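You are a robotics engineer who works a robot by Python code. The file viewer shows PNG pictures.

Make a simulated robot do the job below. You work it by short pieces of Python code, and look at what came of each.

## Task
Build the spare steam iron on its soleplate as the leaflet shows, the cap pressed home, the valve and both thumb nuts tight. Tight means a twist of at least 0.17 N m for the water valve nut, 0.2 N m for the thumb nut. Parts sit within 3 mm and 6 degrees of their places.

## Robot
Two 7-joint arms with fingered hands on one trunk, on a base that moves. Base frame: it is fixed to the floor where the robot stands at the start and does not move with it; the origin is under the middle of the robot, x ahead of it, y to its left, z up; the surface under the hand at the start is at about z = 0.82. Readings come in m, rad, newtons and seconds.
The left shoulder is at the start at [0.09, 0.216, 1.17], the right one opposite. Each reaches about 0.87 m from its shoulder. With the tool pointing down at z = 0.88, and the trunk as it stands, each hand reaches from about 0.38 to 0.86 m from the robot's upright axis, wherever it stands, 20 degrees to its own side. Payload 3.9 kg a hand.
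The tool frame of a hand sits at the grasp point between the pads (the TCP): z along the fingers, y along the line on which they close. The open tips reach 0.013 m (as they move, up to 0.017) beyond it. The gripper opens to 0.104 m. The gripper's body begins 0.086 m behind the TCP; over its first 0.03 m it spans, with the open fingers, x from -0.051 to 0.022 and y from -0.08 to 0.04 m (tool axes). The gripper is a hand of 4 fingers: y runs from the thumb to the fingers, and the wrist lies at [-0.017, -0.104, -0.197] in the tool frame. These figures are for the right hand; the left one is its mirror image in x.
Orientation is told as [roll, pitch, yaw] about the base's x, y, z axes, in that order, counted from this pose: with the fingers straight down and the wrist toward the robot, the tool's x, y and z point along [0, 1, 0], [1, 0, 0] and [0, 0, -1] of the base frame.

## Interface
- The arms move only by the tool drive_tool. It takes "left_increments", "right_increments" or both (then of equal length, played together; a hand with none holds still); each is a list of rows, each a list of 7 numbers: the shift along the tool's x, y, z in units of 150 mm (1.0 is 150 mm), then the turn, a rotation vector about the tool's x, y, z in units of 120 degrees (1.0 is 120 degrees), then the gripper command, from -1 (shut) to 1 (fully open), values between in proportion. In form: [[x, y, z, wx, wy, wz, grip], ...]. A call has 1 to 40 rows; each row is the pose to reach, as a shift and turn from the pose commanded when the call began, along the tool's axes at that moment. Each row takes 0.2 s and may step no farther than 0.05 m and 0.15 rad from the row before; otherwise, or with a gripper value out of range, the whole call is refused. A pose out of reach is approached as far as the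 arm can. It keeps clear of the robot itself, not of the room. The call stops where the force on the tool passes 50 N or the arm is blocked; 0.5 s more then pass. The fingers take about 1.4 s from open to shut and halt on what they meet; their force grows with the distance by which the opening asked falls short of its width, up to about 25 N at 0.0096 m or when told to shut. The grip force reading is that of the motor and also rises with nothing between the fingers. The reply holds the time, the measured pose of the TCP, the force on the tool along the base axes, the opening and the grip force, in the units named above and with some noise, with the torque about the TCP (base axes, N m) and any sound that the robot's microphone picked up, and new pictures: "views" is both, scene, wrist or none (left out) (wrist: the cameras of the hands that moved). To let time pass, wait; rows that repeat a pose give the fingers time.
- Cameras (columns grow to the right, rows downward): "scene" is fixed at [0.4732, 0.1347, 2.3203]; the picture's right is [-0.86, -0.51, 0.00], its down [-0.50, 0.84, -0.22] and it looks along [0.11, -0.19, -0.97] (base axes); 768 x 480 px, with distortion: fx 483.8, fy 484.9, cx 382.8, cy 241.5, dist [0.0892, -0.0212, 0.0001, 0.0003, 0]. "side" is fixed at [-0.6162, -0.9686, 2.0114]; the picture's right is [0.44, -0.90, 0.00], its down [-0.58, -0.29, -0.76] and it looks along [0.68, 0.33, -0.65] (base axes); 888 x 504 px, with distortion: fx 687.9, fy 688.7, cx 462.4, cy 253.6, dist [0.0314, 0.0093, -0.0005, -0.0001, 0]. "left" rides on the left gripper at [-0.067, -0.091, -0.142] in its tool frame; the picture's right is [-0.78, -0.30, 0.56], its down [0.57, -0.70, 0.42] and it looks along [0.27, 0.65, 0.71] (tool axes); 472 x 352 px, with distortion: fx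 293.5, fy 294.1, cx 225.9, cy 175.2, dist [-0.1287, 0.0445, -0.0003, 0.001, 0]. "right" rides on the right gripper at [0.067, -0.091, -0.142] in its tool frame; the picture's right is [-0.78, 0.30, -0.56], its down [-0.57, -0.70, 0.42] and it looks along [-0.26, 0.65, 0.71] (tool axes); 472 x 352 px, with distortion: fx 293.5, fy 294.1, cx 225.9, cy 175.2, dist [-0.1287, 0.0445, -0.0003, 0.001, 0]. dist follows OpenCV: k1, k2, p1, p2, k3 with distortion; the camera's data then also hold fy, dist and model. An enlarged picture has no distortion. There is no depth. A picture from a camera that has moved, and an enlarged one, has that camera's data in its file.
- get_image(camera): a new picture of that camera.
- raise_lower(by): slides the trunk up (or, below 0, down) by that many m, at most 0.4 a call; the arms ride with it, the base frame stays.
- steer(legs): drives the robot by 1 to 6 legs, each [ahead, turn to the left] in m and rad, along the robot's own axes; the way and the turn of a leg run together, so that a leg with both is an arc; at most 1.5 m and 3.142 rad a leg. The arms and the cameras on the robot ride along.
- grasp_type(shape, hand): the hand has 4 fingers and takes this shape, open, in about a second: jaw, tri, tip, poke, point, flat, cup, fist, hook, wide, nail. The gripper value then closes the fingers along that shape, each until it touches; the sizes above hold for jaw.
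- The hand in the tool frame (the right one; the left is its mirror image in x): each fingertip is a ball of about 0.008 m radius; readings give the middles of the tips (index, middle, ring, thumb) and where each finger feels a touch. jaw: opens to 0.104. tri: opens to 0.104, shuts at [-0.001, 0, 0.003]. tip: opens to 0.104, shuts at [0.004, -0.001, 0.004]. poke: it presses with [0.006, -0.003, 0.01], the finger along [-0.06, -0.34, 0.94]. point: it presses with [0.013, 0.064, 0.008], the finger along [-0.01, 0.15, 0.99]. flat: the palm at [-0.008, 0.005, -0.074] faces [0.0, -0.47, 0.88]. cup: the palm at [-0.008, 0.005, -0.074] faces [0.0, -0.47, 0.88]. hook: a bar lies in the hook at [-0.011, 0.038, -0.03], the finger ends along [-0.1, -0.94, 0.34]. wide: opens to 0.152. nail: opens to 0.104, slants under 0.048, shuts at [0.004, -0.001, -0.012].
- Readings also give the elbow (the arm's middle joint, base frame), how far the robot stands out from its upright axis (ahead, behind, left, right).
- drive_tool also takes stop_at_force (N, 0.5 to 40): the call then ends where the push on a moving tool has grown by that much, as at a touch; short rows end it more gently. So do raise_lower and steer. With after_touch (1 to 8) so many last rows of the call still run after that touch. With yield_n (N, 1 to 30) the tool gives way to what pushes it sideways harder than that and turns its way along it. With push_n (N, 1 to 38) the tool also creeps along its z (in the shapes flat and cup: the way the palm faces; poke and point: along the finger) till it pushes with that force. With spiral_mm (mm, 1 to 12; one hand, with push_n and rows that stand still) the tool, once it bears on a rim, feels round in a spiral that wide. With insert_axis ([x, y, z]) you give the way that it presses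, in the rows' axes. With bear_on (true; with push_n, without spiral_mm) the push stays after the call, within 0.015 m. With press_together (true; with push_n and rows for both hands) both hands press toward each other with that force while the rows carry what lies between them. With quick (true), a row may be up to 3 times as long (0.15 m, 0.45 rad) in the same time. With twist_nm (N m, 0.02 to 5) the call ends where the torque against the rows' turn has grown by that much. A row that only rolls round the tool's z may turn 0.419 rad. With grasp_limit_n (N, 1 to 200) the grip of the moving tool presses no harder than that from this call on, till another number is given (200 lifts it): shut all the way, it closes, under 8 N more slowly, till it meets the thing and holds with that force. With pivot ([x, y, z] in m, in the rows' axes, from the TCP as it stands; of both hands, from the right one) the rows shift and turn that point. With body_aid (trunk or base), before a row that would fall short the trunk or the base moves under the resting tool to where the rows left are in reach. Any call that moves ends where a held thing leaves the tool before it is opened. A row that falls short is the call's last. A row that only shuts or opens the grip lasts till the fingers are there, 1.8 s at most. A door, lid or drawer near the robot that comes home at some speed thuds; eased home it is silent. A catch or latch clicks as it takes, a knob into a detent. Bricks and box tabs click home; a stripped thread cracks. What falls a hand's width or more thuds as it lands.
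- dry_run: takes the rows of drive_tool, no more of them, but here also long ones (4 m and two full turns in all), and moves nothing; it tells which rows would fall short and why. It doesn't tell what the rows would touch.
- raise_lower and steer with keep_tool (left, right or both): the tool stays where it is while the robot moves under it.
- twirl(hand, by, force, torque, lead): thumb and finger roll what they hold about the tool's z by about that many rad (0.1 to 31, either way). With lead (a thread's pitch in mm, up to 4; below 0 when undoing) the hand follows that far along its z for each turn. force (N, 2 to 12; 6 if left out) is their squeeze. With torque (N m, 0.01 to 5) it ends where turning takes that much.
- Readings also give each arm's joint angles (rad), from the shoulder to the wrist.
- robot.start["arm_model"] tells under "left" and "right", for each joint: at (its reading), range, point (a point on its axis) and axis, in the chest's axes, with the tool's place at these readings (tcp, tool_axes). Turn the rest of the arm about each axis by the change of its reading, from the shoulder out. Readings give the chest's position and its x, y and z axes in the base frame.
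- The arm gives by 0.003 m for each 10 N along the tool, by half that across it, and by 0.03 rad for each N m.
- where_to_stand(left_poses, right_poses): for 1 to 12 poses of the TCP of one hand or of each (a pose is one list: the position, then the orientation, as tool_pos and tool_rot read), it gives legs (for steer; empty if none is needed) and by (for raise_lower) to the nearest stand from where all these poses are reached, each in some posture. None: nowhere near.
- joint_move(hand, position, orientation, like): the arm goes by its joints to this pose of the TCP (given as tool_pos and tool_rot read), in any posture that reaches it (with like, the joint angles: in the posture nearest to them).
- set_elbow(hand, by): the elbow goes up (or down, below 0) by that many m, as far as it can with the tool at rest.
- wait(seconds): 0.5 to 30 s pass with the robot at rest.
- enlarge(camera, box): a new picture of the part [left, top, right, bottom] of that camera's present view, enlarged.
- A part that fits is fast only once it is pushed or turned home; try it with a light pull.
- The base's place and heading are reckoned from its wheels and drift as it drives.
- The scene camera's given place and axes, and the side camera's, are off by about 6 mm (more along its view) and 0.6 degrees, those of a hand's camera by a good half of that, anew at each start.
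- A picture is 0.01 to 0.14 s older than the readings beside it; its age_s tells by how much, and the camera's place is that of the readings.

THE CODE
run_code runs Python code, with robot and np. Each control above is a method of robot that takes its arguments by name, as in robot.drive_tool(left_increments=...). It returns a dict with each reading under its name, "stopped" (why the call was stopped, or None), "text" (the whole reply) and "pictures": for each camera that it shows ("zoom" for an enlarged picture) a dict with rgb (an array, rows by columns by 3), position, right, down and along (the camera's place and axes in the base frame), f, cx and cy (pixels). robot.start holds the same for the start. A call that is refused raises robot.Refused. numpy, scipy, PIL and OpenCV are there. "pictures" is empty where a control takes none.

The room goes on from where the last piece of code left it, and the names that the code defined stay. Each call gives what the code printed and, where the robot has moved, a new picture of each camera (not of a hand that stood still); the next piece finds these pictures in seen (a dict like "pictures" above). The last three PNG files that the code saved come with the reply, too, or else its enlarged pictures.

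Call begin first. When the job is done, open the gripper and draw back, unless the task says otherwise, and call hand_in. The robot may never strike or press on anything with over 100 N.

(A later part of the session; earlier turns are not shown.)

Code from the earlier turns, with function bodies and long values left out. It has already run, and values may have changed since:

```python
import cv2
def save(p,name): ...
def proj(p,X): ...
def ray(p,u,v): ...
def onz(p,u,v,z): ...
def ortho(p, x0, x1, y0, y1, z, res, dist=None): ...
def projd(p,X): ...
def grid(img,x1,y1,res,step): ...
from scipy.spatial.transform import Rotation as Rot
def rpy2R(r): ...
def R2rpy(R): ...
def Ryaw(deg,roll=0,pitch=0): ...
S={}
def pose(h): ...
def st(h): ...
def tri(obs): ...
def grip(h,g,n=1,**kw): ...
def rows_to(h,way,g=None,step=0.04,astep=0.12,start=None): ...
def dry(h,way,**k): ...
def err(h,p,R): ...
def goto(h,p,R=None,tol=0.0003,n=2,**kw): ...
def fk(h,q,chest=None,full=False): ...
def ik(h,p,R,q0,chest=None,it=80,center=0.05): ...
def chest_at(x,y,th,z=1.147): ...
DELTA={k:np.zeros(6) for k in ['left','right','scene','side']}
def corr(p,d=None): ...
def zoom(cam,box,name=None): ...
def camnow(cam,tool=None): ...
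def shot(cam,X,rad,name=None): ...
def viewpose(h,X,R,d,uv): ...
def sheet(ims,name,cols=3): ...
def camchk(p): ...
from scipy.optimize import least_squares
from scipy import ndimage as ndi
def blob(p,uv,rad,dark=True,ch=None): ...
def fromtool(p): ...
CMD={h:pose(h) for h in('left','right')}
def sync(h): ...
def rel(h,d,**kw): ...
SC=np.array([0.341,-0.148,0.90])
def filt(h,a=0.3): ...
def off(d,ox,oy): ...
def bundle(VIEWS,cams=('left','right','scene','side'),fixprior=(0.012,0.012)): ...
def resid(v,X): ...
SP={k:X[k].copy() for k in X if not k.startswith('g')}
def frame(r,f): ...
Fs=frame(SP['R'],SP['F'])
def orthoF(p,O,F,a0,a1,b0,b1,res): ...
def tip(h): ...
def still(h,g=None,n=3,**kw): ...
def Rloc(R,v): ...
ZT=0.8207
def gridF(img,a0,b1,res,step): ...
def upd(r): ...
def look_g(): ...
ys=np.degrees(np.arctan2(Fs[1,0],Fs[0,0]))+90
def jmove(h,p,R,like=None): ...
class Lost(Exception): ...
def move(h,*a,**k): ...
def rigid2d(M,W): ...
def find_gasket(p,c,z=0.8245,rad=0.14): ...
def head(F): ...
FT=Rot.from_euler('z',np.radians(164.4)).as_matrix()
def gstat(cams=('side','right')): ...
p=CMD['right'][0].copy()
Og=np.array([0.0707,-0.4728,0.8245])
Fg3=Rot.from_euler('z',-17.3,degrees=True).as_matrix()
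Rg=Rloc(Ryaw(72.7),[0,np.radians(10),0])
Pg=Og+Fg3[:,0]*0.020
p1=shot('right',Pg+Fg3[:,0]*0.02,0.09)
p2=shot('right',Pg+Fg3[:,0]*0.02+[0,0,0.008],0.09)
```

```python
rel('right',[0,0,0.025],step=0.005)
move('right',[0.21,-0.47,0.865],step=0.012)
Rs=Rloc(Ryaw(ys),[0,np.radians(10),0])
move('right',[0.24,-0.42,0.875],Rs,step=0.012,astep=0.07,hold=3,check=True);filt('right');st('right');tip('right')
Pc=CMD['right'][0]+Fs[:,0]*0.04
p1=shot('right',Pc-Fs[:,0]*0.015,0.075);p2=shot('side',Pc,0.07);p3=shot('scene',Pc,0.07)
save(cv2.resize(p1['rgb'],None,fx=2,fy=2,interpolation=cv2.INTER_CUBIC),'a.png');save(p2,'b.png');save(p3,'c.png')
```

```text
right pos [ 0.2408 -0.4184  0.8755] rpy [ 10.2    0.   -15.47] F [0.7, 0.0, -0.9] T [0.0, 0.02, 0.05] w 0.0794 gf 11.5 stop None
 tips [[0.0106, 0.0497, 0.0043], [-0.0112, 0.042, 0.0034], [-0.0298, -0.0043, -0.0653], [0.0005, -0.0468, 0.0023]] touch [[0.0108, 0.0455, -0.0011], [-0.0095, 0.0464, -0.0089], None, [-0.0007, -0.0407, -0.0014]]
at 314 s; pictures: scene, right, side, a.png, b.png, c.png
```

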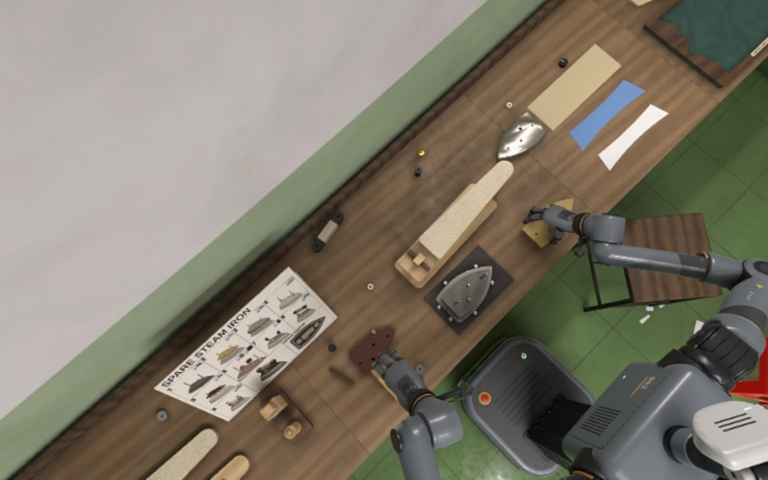

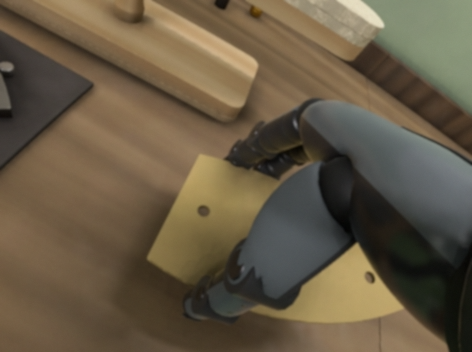

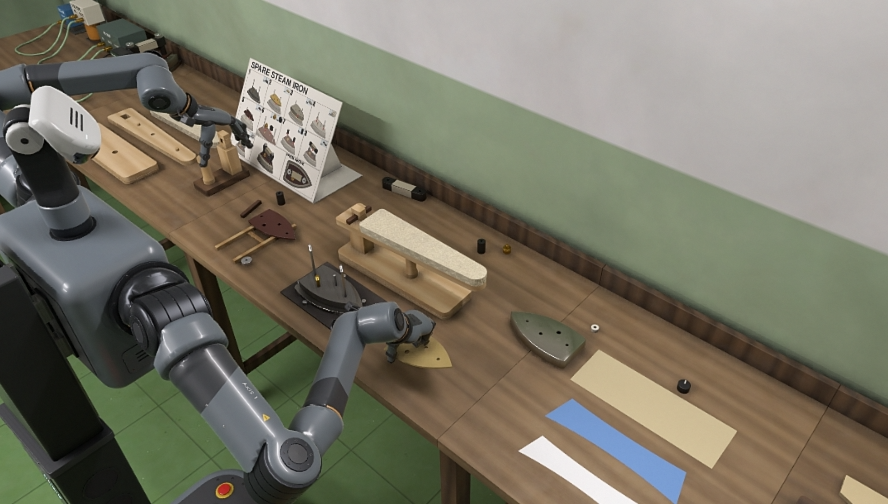

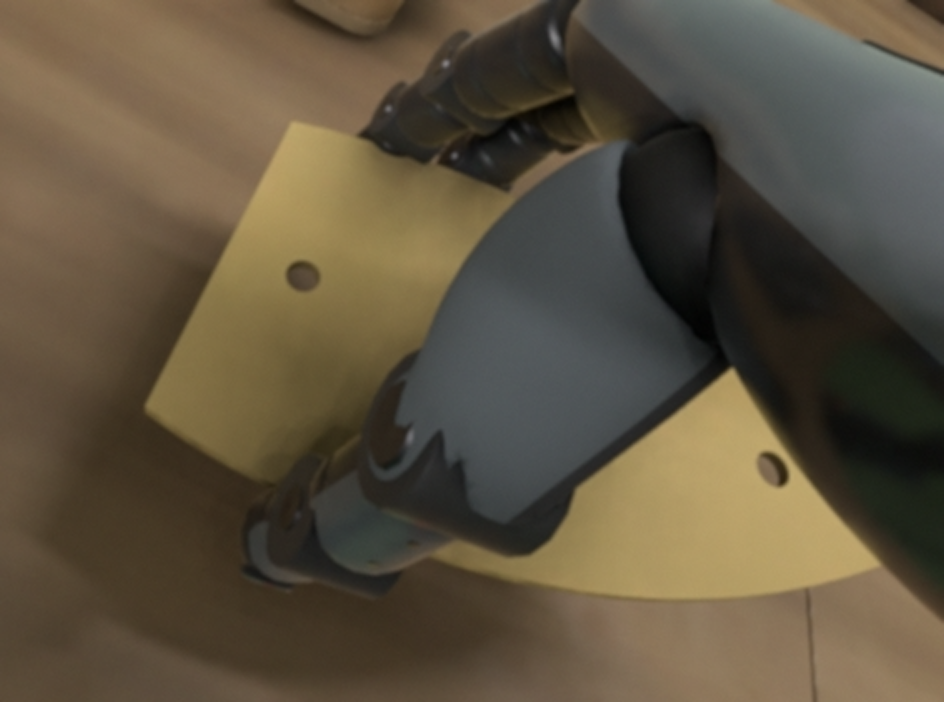

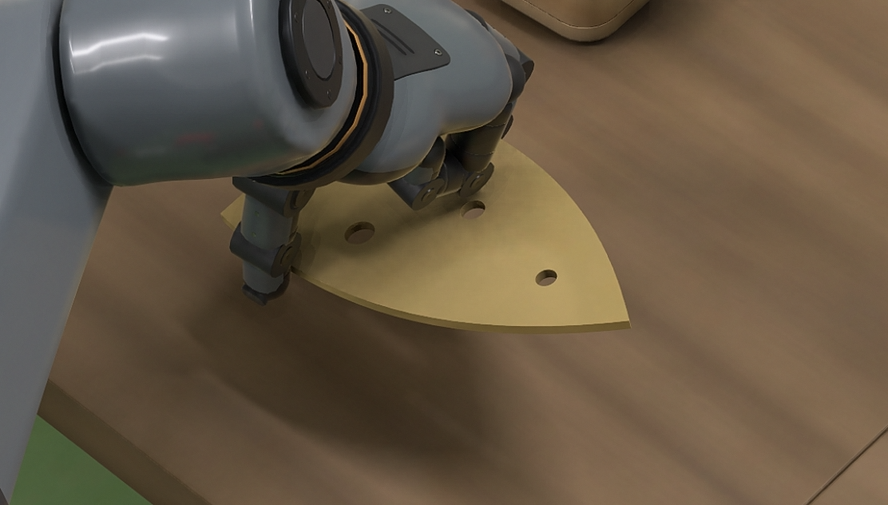

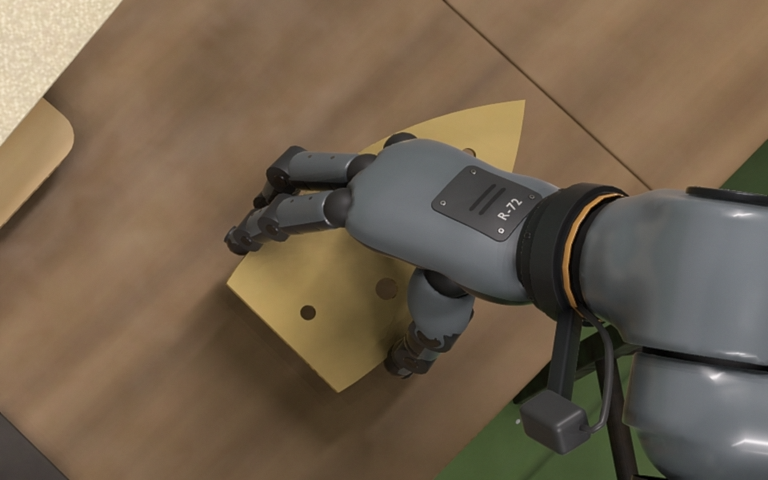

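```python
GM=dict(R=(0,0,0),V=(0.036,-0.019,0),P=(0.065,0.011,0),F=(0.112,0,0),N=(0.1515,0,0),cL=(-0.0177,0.0388,0),cR=(-0.0177,-0.0388,0))
def fitpose(M,views,O0,F0,sig=0.6):
    hv=[i for i,(p,_) in enumerate(views) if p['cam'] in('left','right')]
    def res(x):
        F=Rot.from_rotvec(x[3:6]).as_matrix()@F0;O=O0+x[:3];E=x[6:].reshape(-1,6);o=[]
        for i,(p,ob) in enumerate(views):
            q=corr(p,DELTA[p['cam']]+(E[hv.index(i)] if i in hv else 0))
            o.append(((proj(q,np.array([M[k] for k in ob])@F.T+O)-np.array(list(ob.values())))/sig).ravel())
        return np.concatenate(o+[(E/np.array([0.0007]*3+[0.001]*3)).ravel()])
    s=least_squares(res,np.zeros(6+6*len(hv)),x_scale=0.001)
    n=sum(len(o) for _,o in views)*2
    print('res px',(s.fun[:n]*sig).round(1))
    return O0+s.x[:3],Rot.from_rotvec(s.x[3:6]).as_matrix()@F0
def half(d,k=2): return {n:((u+0.5)/k-0.5,(v+0.5)/k-0.5) for n,(u,v) in d.items()}
views=[(p3,dict(R=(308,312.5),V=(386.5,289),N=(525,100),cL=(227,283),cR=(338,391))),(p2,dict(V=(360,233),P=(474,208.5),F=(546,277.5),N=(630,321),cR=(220,213))),(p1,half(dict(R=(302.5,276),F=(772.5,469),cL=(292,123),cR=(146,406))))]
Oh,Fh=fitpose(GM,views,CMD['right'][0]-Fs[:,0]*0.02,Fs)
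print(Oh,np.degrees(Rot.from_matrix(Fs.T@Fh).as_rotvec()))
def inhand(h,O,F): p,R=CMD[h];return R.T@(O-p),R.T@F
def toolfor(IH,O,F): R=F@IH[1].T;return O-R@IH[0],R
IH=inhand('right',Oh,Fh);print(IH)
Pt,Rt=toolfor(IH,SP['R']+[0,0,0.02],Fs);print(Pt,np.degrees(R2rpy(Rt)))
for dz in(0.02,0,-0.09):
    Pt,Rt=toolfor(IH,SP['R']+[0,0,dz],Fs);q,e,m=ik('right',Pt,Rt,S['right_joint angles']);print(round(e,4),round(m,2),q.round(2),fk('right',q,full=True)[2][3])
```

```text
res px [-0.1  0.1  0.2 -0.1 -0.5  0.2  0.1  0.   0.5  0.8  0.2 -0.6 -0.9  0.9  0.9  0.2 -0.9 -0.6  1.4 -0.4  0.   0.2 -0.2  0.2  0.1 -0.5  0.1  0.3]
[ 0.2461 -0.402   0.8781] [  4.6509 -10.8374   0.5785]
(array([0.0187, 0.001 , 0.0003]), array([[-0.9341,  0.0308,  0.3556],
       [ 0.0019,  0.9967, -0.0815],
       [-0.3569, -0.0754, -0.9311]]))
[ 0.3486 -0.1108  0.9719] [ 20.8999   4.6721 -15.6781]
0.0 0.34 [ 0.66  0.69 -0.94  2.18  0.48 -1.39  1.48] [ 0.0188 -0.4229  1.0593]
0.0 0.37 [ 0.59  0.64 -0.92  2.15  0.42 -1.38  1.44] [ 0.0071 -0.4121  1.0399]
0.0 0.55 [ 0.37  0.49 -0.91  1.97  0.21 -1.22  1.29] [-0.0386 -0.3714  0.9876]
at 314 s; pictures: none, as the robot has not moved
```

```python
def blob2(p,uv,rad,thr=None):
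    im=cv2.GaussianBlur(p['rgb'].astype(np.float32),(0,0),0.6);uv=np.array(uv,float)
    for it in range(2):
        x0,y0=int(uv[0]-rad*1.5),int(uv[1]-rad*1.5);n=int(rad*3)+2
        if x0<0 or y0<0 or x0+n>im.shape[1] or y0+n>im.shape[0]: return None
        sub=im[y0:y0+n,x0:x0+n];yy,xx=np.mgrid[y0:y0+n,x0:x0+n];rr=np.hypot(xx-uv[0],yy-uv[1])
        ring=np.median(sub[(rr>rad)&(rr<rad*1.3)],0);d=np.linalg.norm(sub-ring,axis=2)
        t=thr or 0.4*np.percentile(d[rr<rad*0.5],60)
        m=ndi.binary_fill_holes((d>t)&(rr<rad));m=ndi.binary_opening(m);lab,k=ndi.label(m)
        if k==0:return None
        m=lab==1+np.argmax(ndi.sum(m,lab,range(1,k+1)));uv=np.array([xx[m].mean(),yy[m].mean()])
    return uv
def mark(p,pts,k=1,col=(255,0,255),r=4):
    im=cv2.resize(p['rgb'],None,fx=k,fy=k,interpolation=cv2.INTER_CUBIC) if isinstance(p,dict) else p
    im=np.ascontiguousarray(im)
    for uv in pts:
        if uv is None: continue
        u,v=[int(round(((c+0.5)*k-0.5)*16)) for c in uv];cv2.circle(im,(u,v),int(r*4),col,-1,cv2.LINE_AA,4)
    return im
Pt,Rt=toolfor(IH,SP['R']+[0,0,0.019],Fs)
p0=CMD['right'][0]
move('right',p0+[0,0,0.03],Rt,step=0.01,astep=0.05)
move('right',Pt+[0,0,0.03],Rt,via=[([p0[0],p0[1],1.0],Rt)],step=0.015,check=True)
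move('right',Pt,Rt,step=0.006,hold=3);st('right');tip('right');print(S['right_elbow'])
def held(h,IH): p,R=CMD[h];return p+R@IH[0],R@IH[1]
Oh,Fh=held('right',IH);Pc=Oh+Fs[:,0]*0.06
p1=shot('right',Pc-Fs[:,0]*0.035,0.075);p2=shot('side',Pc,0.07);p3=shot('scene',Pc,0.07)
W=np.array(list(GM.values()))@Fh.T+Oh
save(mark(p1,proj(p1,W),2),'a.png');save(mark(p2,proj(p2,W)),'b.png');save(mark(p3,proj(p3,W)),'c.png')
```

```text
right pos [ 0.3494 -0.1096  0.9729] rpy [ 21.03   4.64 -15.81] F [0.3, 0.2, -0.8] T [0.0, -0.03, 0.01] w 0.0795 gf 12.6 stop None
 tips [[0.0105, 0.0495, 0.0046], [-0.0112, 0.042, 0.0034], [-0.0298, -0.0043, -0.0653], [0.0005, -0.0468, 0.0023]] touch [[0.0108, 0.0453, -0.0038], [-0.0115, 0.0455, -0.0095], None, [-0.0009, -0.0409, -0.001]]
[0.0211, -0.4255, 1.0619]
at 324 s; pictures: scene, right, side, a.png, b.png, c.png
```

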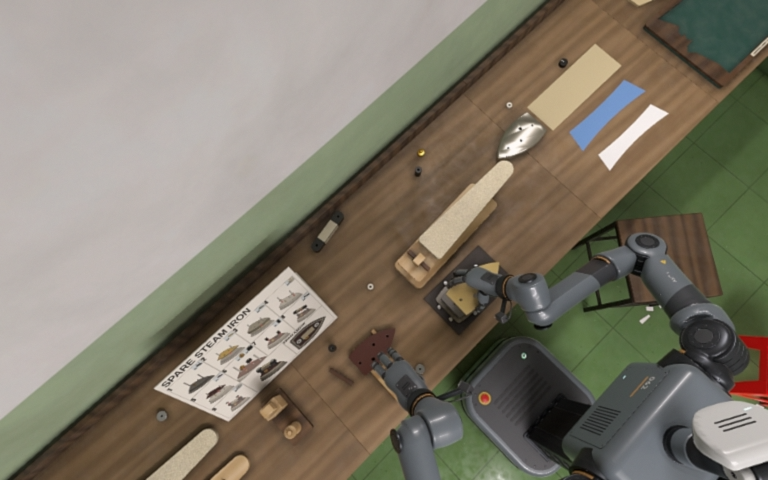

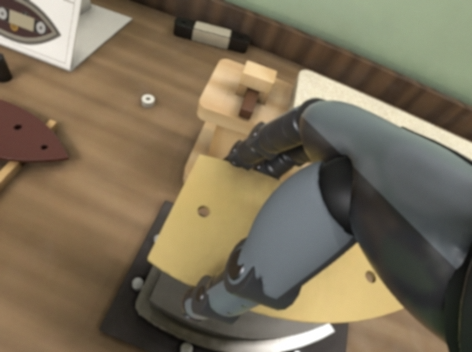

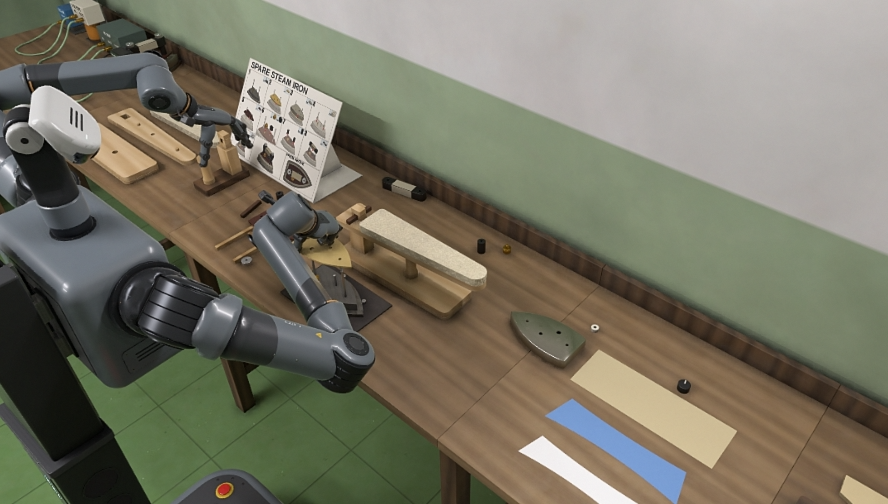

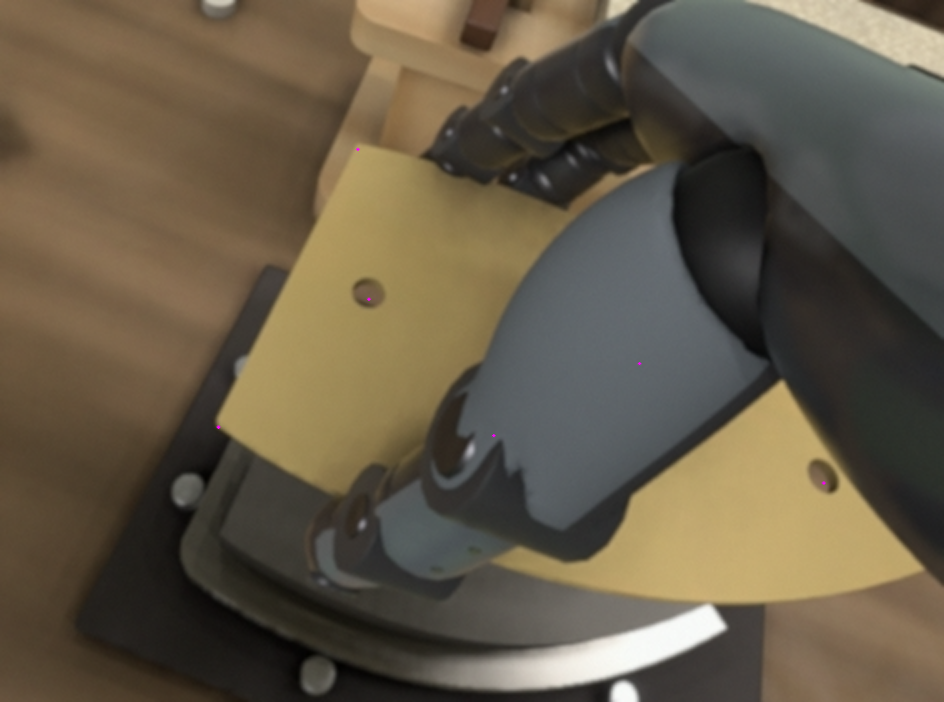

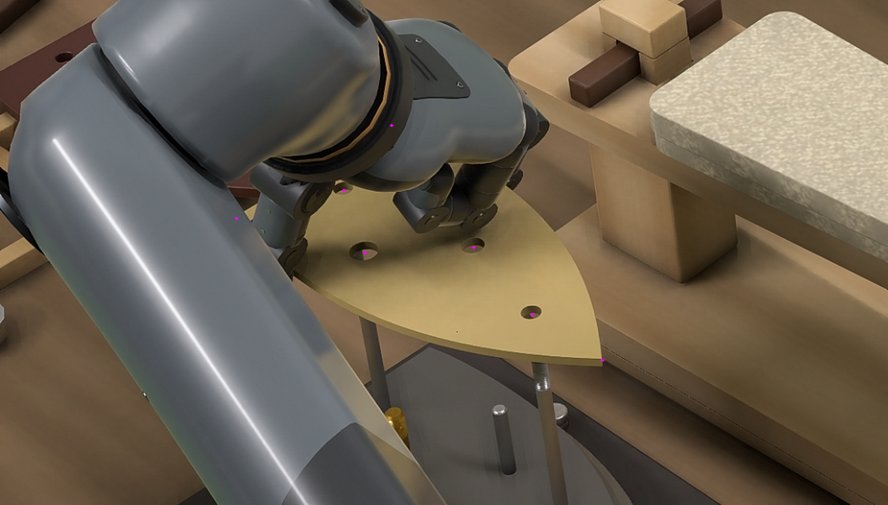

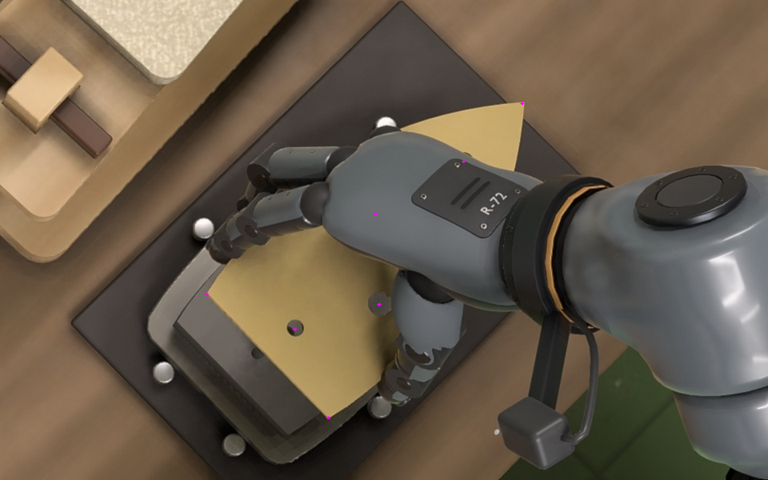

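```python
rel('right',[0,0,-0.012],step=0.003,hold=3)
def measure(h,M,sel,rads,cams,rad=0.07,show=True,thr=None):
    Oh,Fh=held(h,IH);views=[];ims=[]
    for cam in cams:
        keys=sel[cam];W=np.array([M[k] for k in keys])@Fh.T+Oh
        p=shot(cam,W.mean(0),rad);ob={}
        for k,w in zip(keys,W):
            r=(rads[k]+0.003)*p['f']/((w-p['position'])@p['along'])
            uv=blob2(p,proj(p,w),r,thr)
            if uv is not None: ob[k]=uv
        views.append((p,ob));ims.append(mark(p,ob.values()))
    O,F=fitpose(M,views,Oh,Fh)
    if show: sheet(ims,'a.png',2)
    return O,F,views
def report(O,F,M=GM):
    for k in 'RF':
        w=O+F@np.array(M[k]);print(k,'hole - stud (a,b,z) mm',((w-SP[k])@Fs*1000).round(2))
    print('tilt deg',np.degrees(Rot.from_matrix(Fs.T@F).as_rotvec()).round(2))
GRAD=dict(R=0.0038,V=0.0055,P=0.0045,F=0.0038)
O,F,v=measure('right',GM,dict(scene='RV',side='VPF',right='RF'),GRAD,['scene','side','right']);report(O,F)
```

```text
res px [ 2.1  1.9 -1.2 -0.1  0.5  0.4  1.1  1.8  0.1 -2.8  0.7 -1.9 -1.   1.9]
R hole - stud (a,b,z) mm [-0.05 -0.61 10.01]
F hole - stud (a,b,z) mm [-0.    0.14  9.25]
tilt deg [15.36  0.32  0.34]
at 326 s; pictures: scene, right, side, a.png
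```

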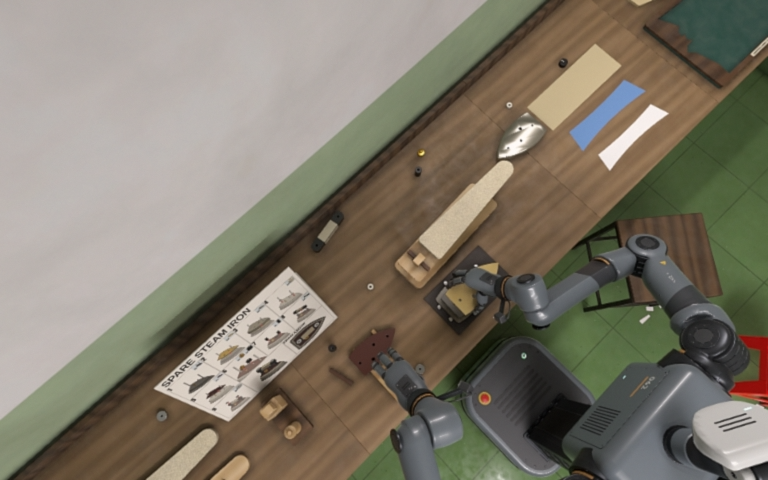

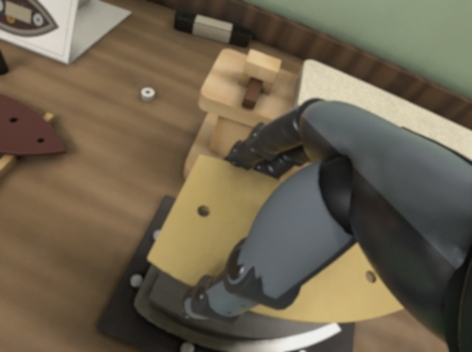

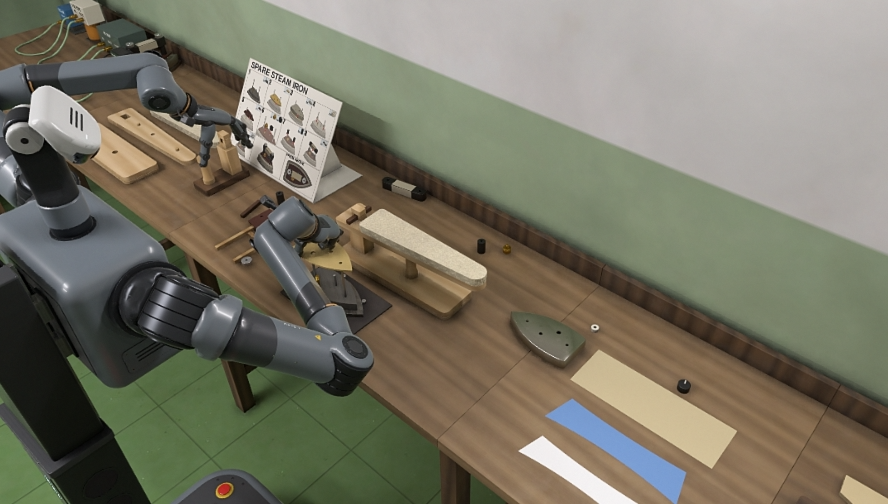

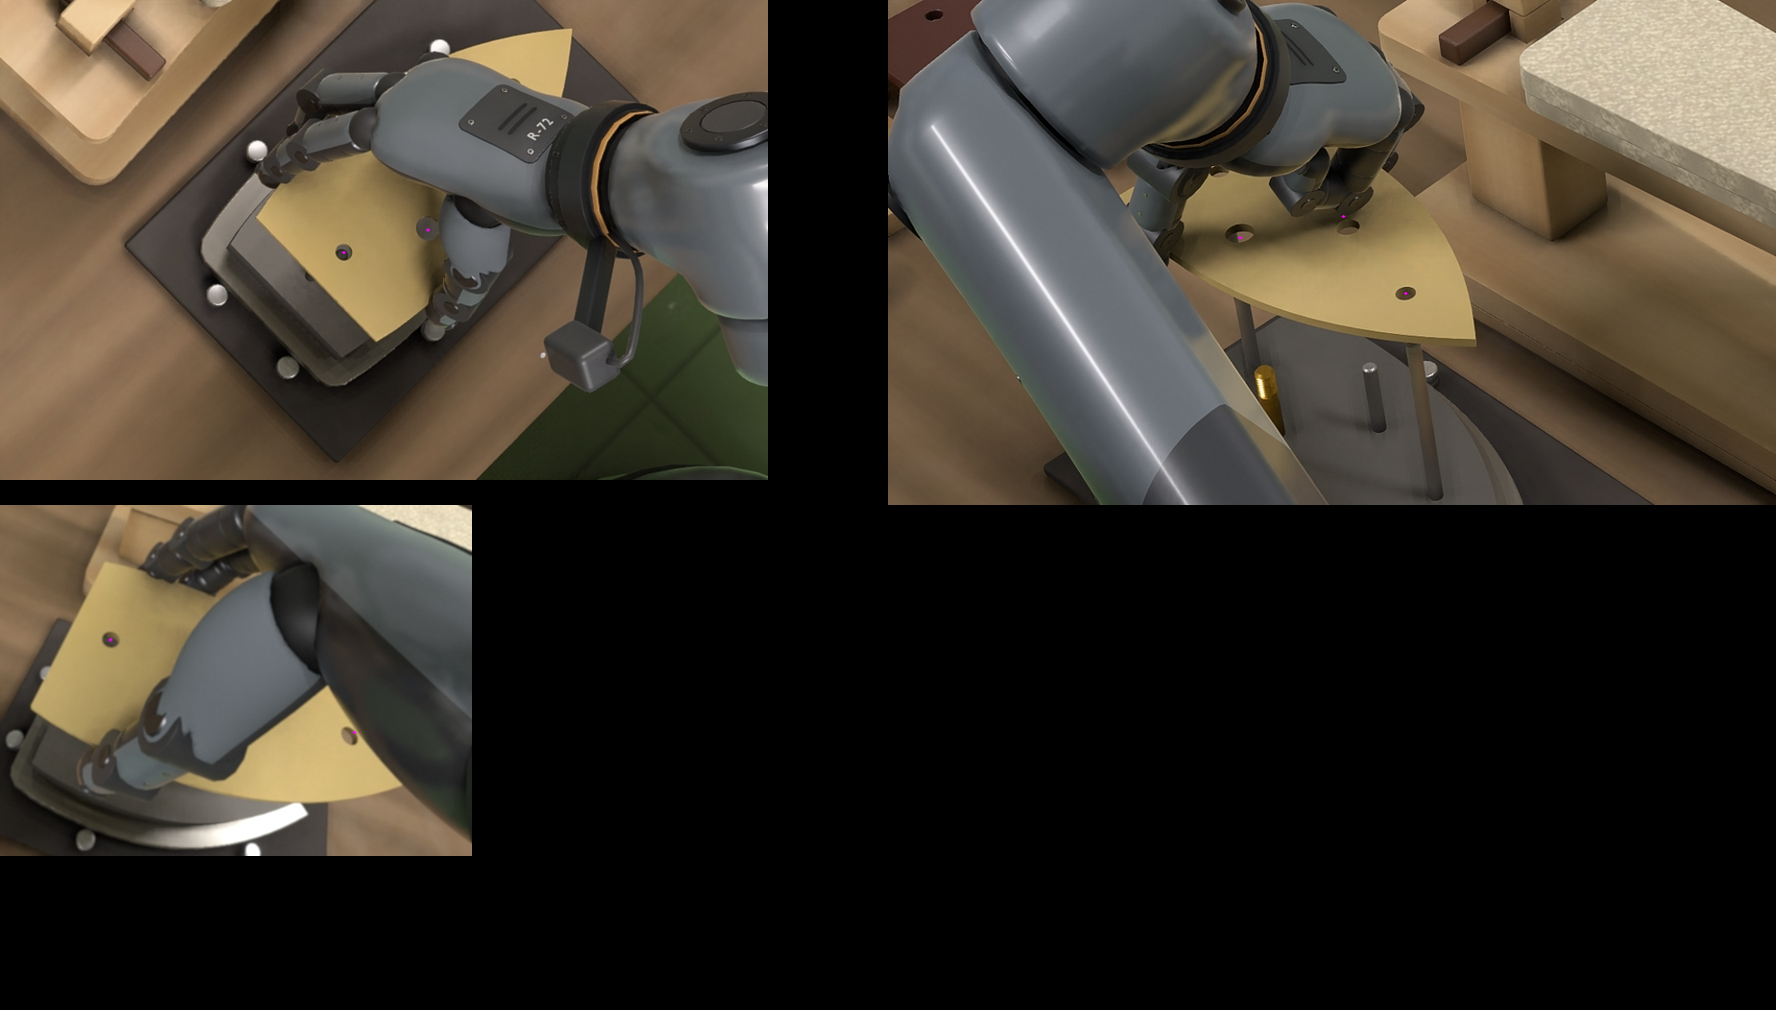

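```python
views=[(v[0][0],dict(R=(344,252.5),V=(427.5,228.5),N=(571.5,29),cL=(256,217),cR=(377,341))),(v[1][0],dict(V=(351.5,233),P=(460,227),F=(518,293.5),N=(588,340))),(v[2][0],dict(R=(110.5,134.5),F=(350,231),cL=(105,57),cR=(31,203)))]
O,F=fitpose(GM,views,*held('right',IH));report(O,F)
```

```text
res px [-0.3 -0.1  0.3 -0.  -0.6  0.1  1.   0.7 -0.1 -0.3  0.4  0.3  0.   0.   0.3  0.3 -0.4 -0.7 -0.2  0.6 -0.   0.7 -0.2 -0.4  0.2 -1. ]
R hole - stud (a,b,z) mm [0.4  0.37 7.2 ]
F hole - stud (a,b,z) mm [ 0.45 -0.01  7.76]
tilt deg [ 0.51 -0.41 -0.19]
at 326 s; pictures: none, as the robot has not moved
```

```python
IH=inhand('right',O,F)
Pt,Rt=toolfor(IH,SP['R']+[0,0,0.007],Fs)
move('right',Pt,Rt,hold=1)
move('right',Pt-[0,0,0.016],step=0.001,stop_at_force=2);st('right');tip('right')
Oh,Fh=held('right',IH);Pc=Oh+Fs[:,0]*0.06
sheet([shot('right',Pc-Fs[:,0]*0.035,0.075),shot('side',Pc,0.07)],'a.png',2)
```

```text
right pos [ 0.3481 -0.1088  0.9448] rpy [ 21.43   4.93 -15.41] F [-0.2, 0.2, 0.0] T [0.02, -0.02, 0.02] w 0.0799 gf 12.7 stop None
 tips [[0.0112, 0.0499, 0.0044], [-0.0112, 0.042, 0.0034], [-0.0298, -0.0043, -0.0653], [0.0005, -0.0468, 0.0023]] touch [[0.0104, 0.0447, -0.0024], [-0.0114, 0.0463, -0.0095], None, [-0.0008, -0.041, -0.0011]]
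at 331 s; pictures: scene, right, side, a.png
```

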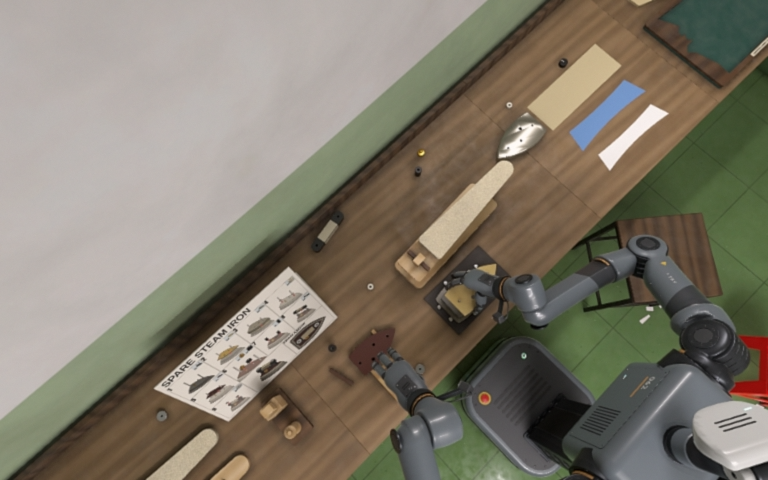

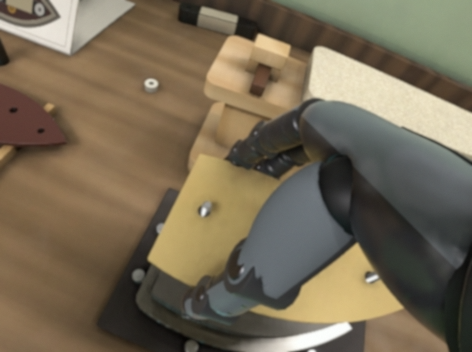

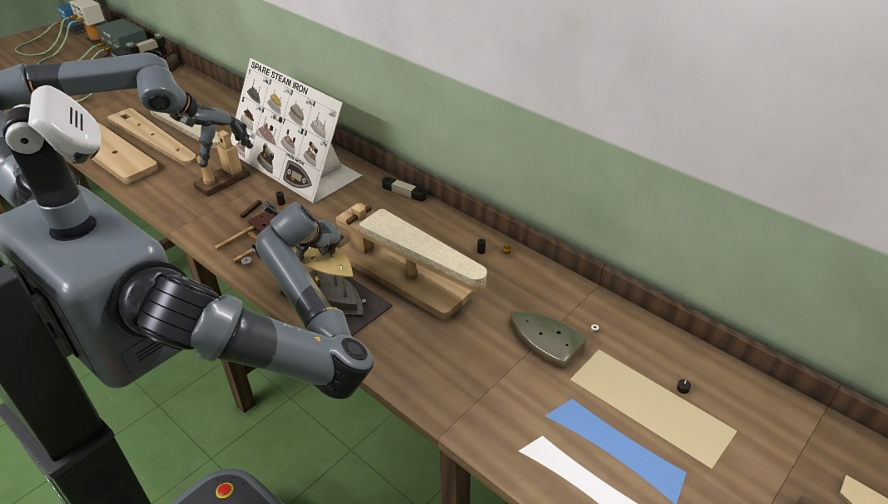

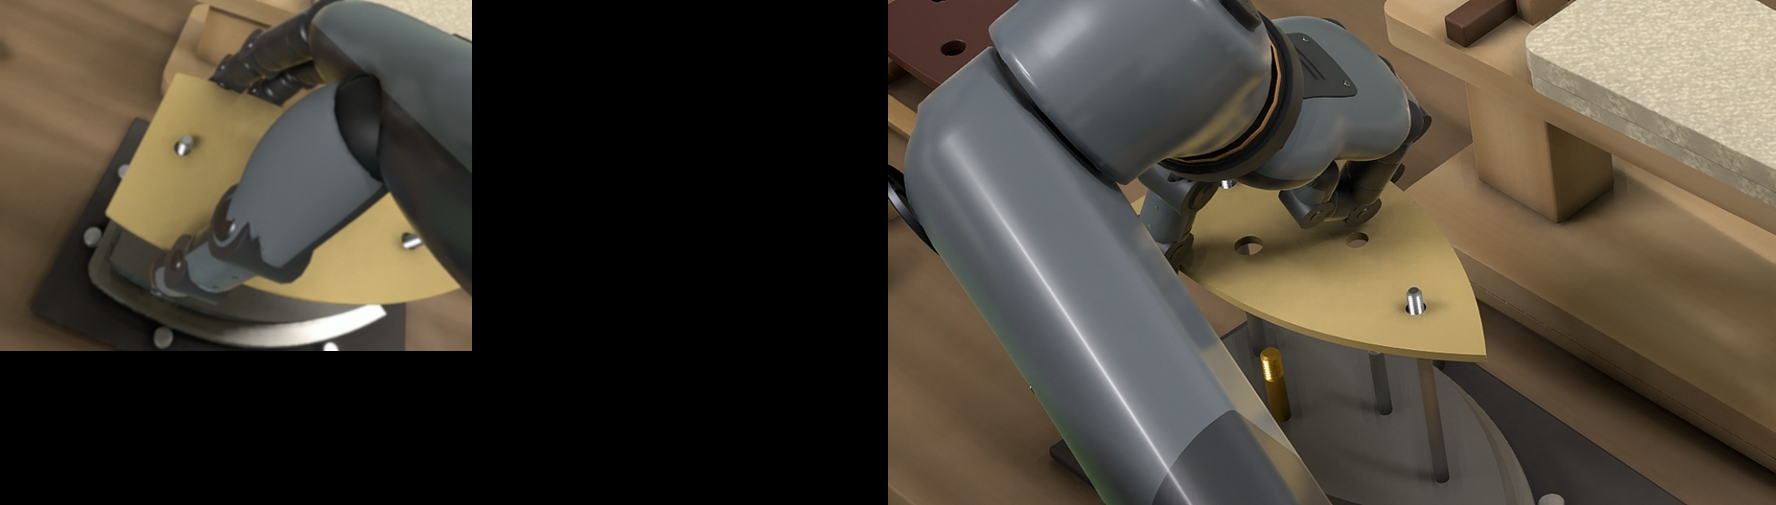

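```python
rel('right',[0,0,-0.074],step=0.003,stop_at_force=2.5);st('right');tip('right');print(S['right_elbow'])
Oh,Fh=held('right',IH);Pc=Oh+Fs[:,0]*0.06;print(Oh)
sheet([shot('right',Pc-Fs[:,0]*0.035,0.075),shot('side',Pc,0.07)],'a.png',2)
```

```text
STOPPED stopped in row 24 (right hand): the force on the tool changed by as much as was asked; the commanded pose now lies on the row's line, as far along as the tool got
right pos [ 0.3484 -0.1099  0.8796] rpy [ 21.37   4.76 -15.41] F [0.3, 0.1, 0.7] T [0.01, -0.01, 0.04] w 0.0796 gf 11.9 stop stopped in row 24 (right hand): the force on the tool changed by as much as was asked; the commanded pose now lies on the row's line, as far along as the tool got
 tips [[0.0112, 0.0499, 0.0044], [-0.0116, 0.0409, 0.0045], [-0.0298, -0.0043, -0.0653], [0.0005, -0.0468, 0.0023]] touch [[0.0107, 0.0449, -0.0036], [-0.0115, 0.046, -0.0103], None, [0.0007, -0.0413, -0.0016]]
[-0.0077, -0.4164, 1.0313]
[ 0.3548 -0.0939  0.8862]
at 336 s; pictures: scene, right, side, a.png
```

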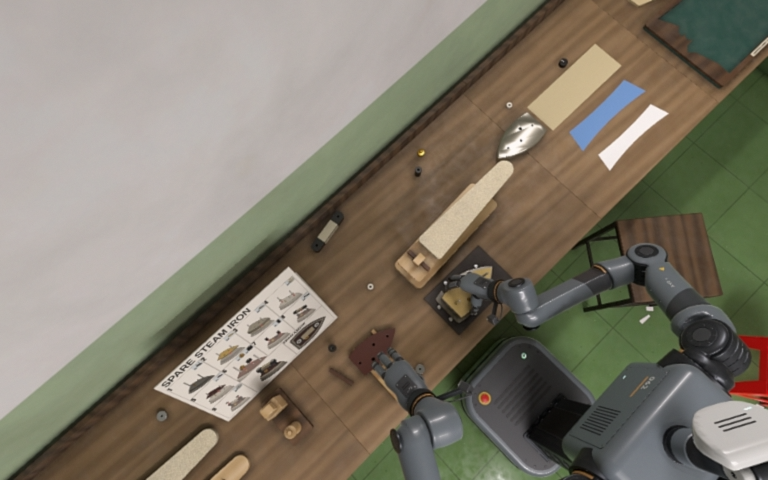

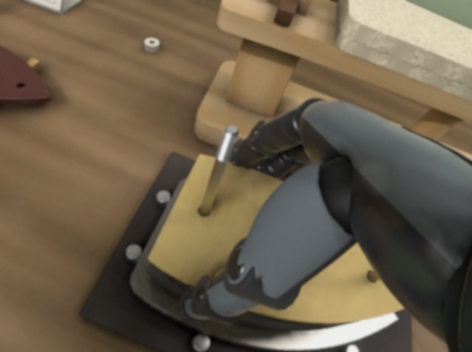

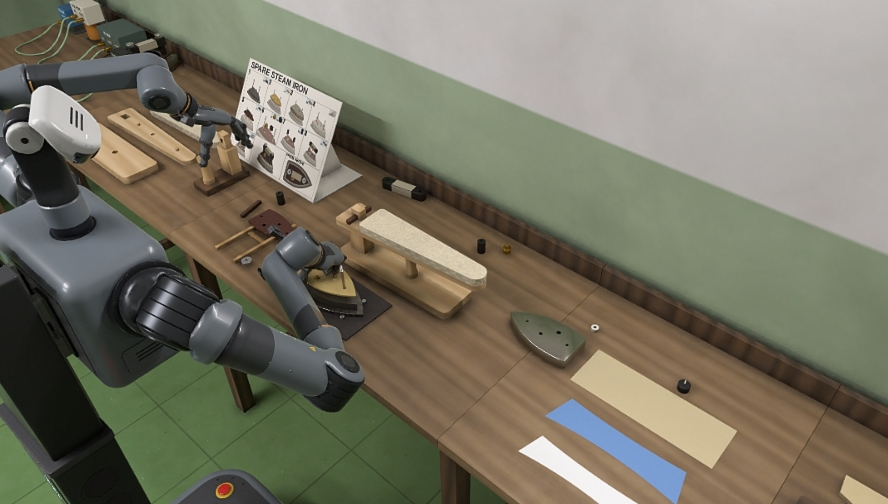

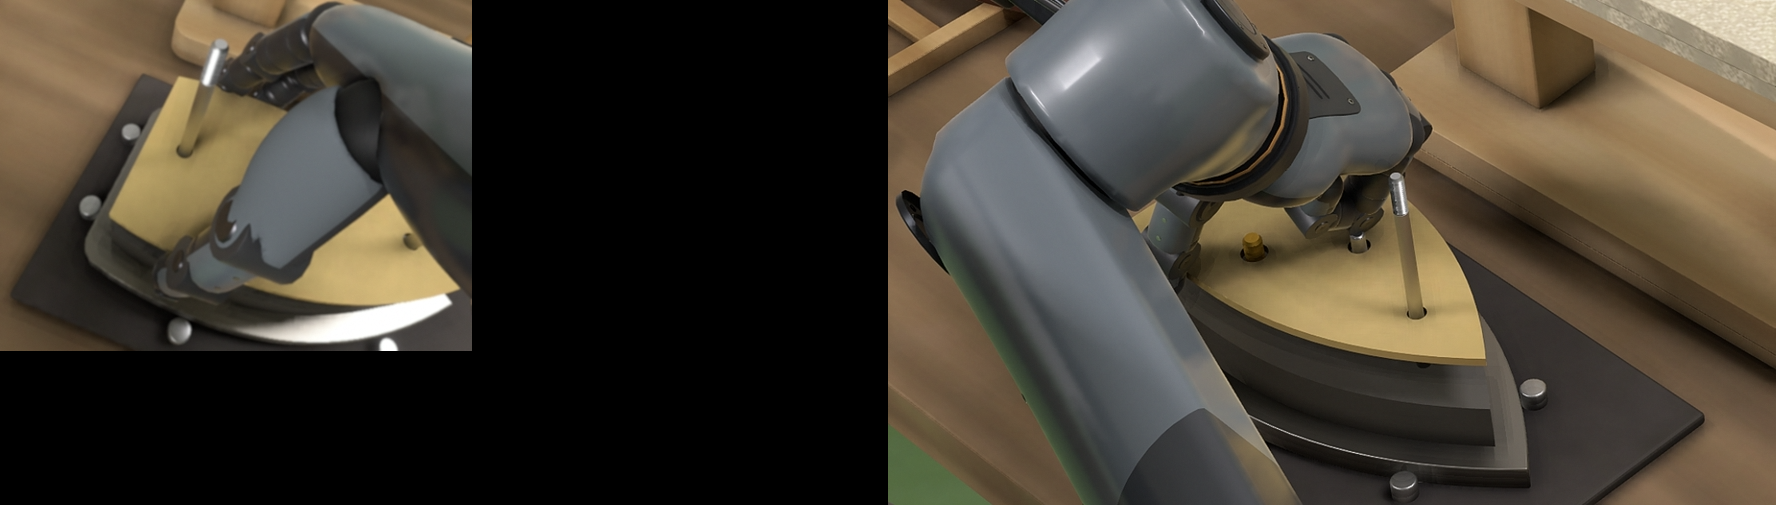

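```python
rel('right',[0,0,0.002]);r=still('right',g=0.9,n=5,grasp_limit_n=200);st('right');print([l for l in r['text'].split('\n') if 'sound' in l or 'heard' in l])
rel('right',[0,0,0.12],step=0.01)
move('right',[0.25,-0.50,1.02],Ryaw(-15),g=1,hold=2,check=True);filt('right')
sheet([shot('scene',SC,0.09),shot('side',SC,0.08)],'a.png',2)
```

```text
right pos [ 0.3484 -0.1096  0.88  ] rpy [ 21.37   4.87 -15.36] F [0.3, -0.9, -0.3] T [-0.02, 0.03, 0.01] w 0.0966 gf 0.0 stop None
[]
at 346 s; pictures: scene, right, side, a.png
```

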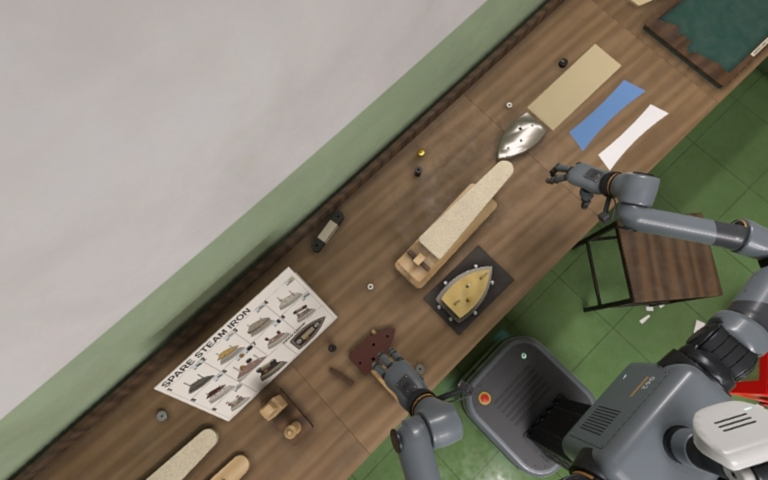

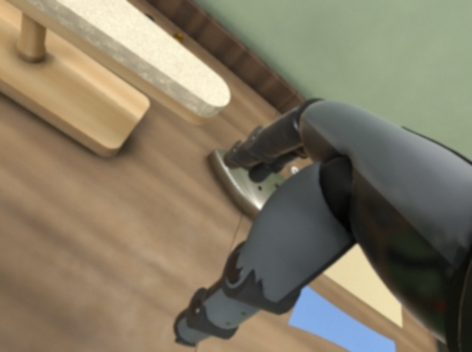

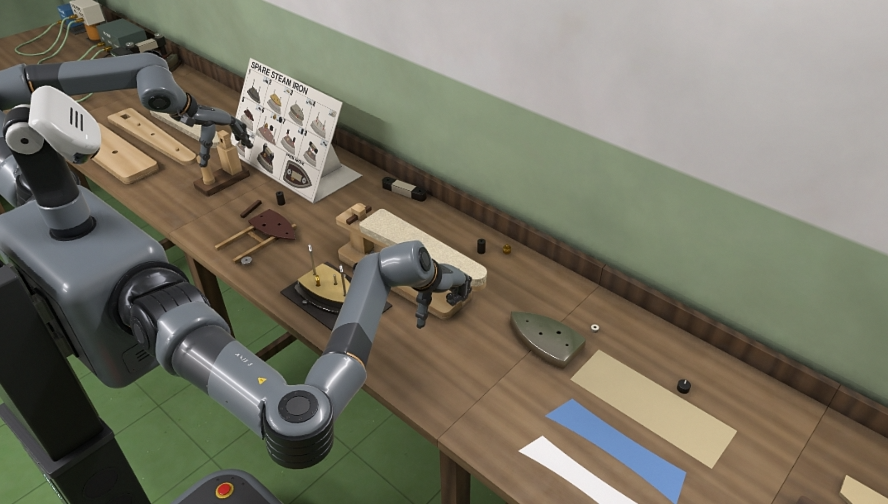

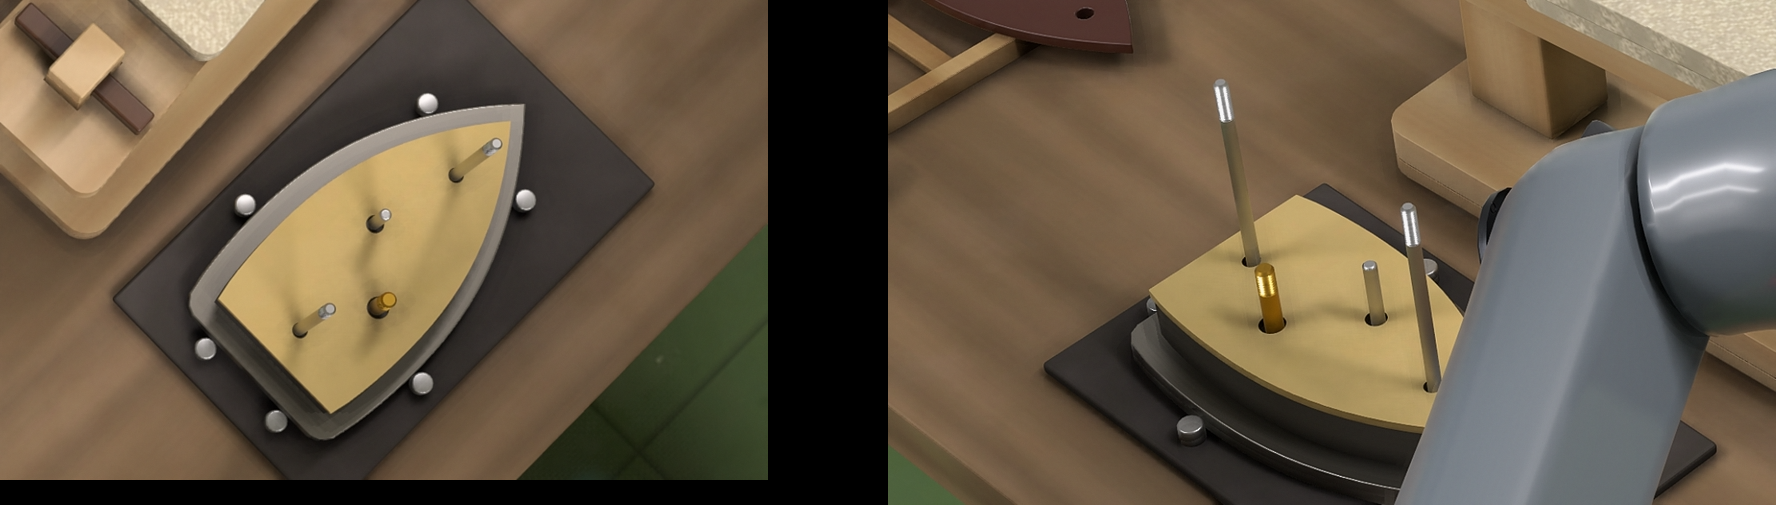

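```python
pa=shot('scene',SC,0.09);pb=shot('side',SC,0.08)
print('gasket corner',tri([(pa,(331,413)),(pb,(261,289))]), tri([(pa,(217,300)),(pb,(409,195))]))
sa=shot('scene',[0.44,-0.68,0.84],0.1,'a.png');sb=shot('side',[0.44,-0.68,0.84],0.08,'b.png')
```

```text
gasket corner (array([ 0.3215, -0.0659,  0.8627]), array([0.0001, 0.0001])) (array([ 0.3971, -0.0861,  0.8614]), array([0.0004, 0.0004]))
at 351 s; pictures: a.png, b.png
```

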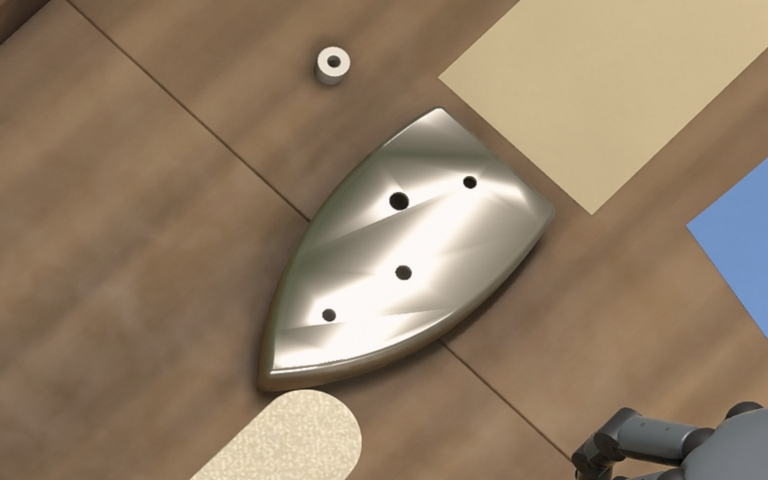

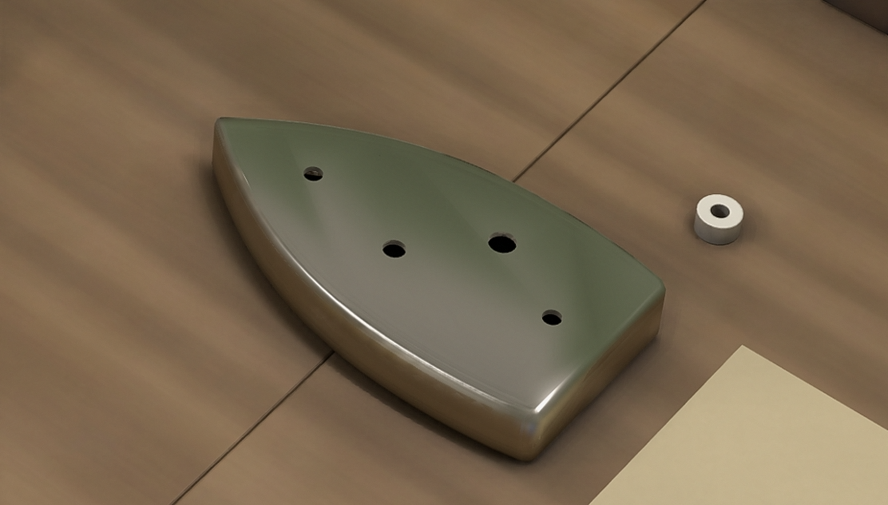

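```python
SH={}
for k,a,b in [('R',(469.5,182.5),(551.5,317)),('V',(399,201),(502,241.5)),('P',(403.5,272.5),(394,248.5)),('F',(329,315),(313,173.5)),('sp',(333.7,61.5),(720,211))]:
    SH[k],e=tri([(sa,a),(sb,b)]);print(k,SH[k],e)
Fsh=frame(SH['R'],SH['F']);print(head(Fsh),np.array([(SH[k]-SH['R'])@Fsh for k in 'RVPF'])*1000)
Ot=SH['R'].copy();Ob=Ot.copy();Ob[2]=ZT
sheet([gridF(orthoF(q,Oo,Fsh,-0.04,0.2,-0.07,0.07,0.0003),-0.04,0.07,0.0003,0.02) for q in (sa,sb) for Oo in(Ot,Ob)],'a.png',2)
pa=shot('scene',[0.45,-0.35,0.92],0.2,'b.png');pb=shot('side',[0.45,-0.35,0.92],0.16,'c.png')
```

```text
R [ 0.4182 -0.7289  0.8485] [0.0001 0.0001]
V [ 0.4461 -0.6994  0.8489] [0. 0.]
P [ 0.425  -0.6635  0.8488] [0. 0.]
F [ 0.4481 -0.6212  0.8488] [0. 0.]
sp [ 0.5155 -0.7663  0.8301] [0.0002 0.0002]
74.48719118536762 [[  0.       0.       0.    ]
 [ 35.8998 -18.9945   0.3679]
 [ 64.7904  11.0207   0.2559]
 [111.7576   0.       0.2687]]
at 354 s; pictures: a.png, b.png, c.png
```

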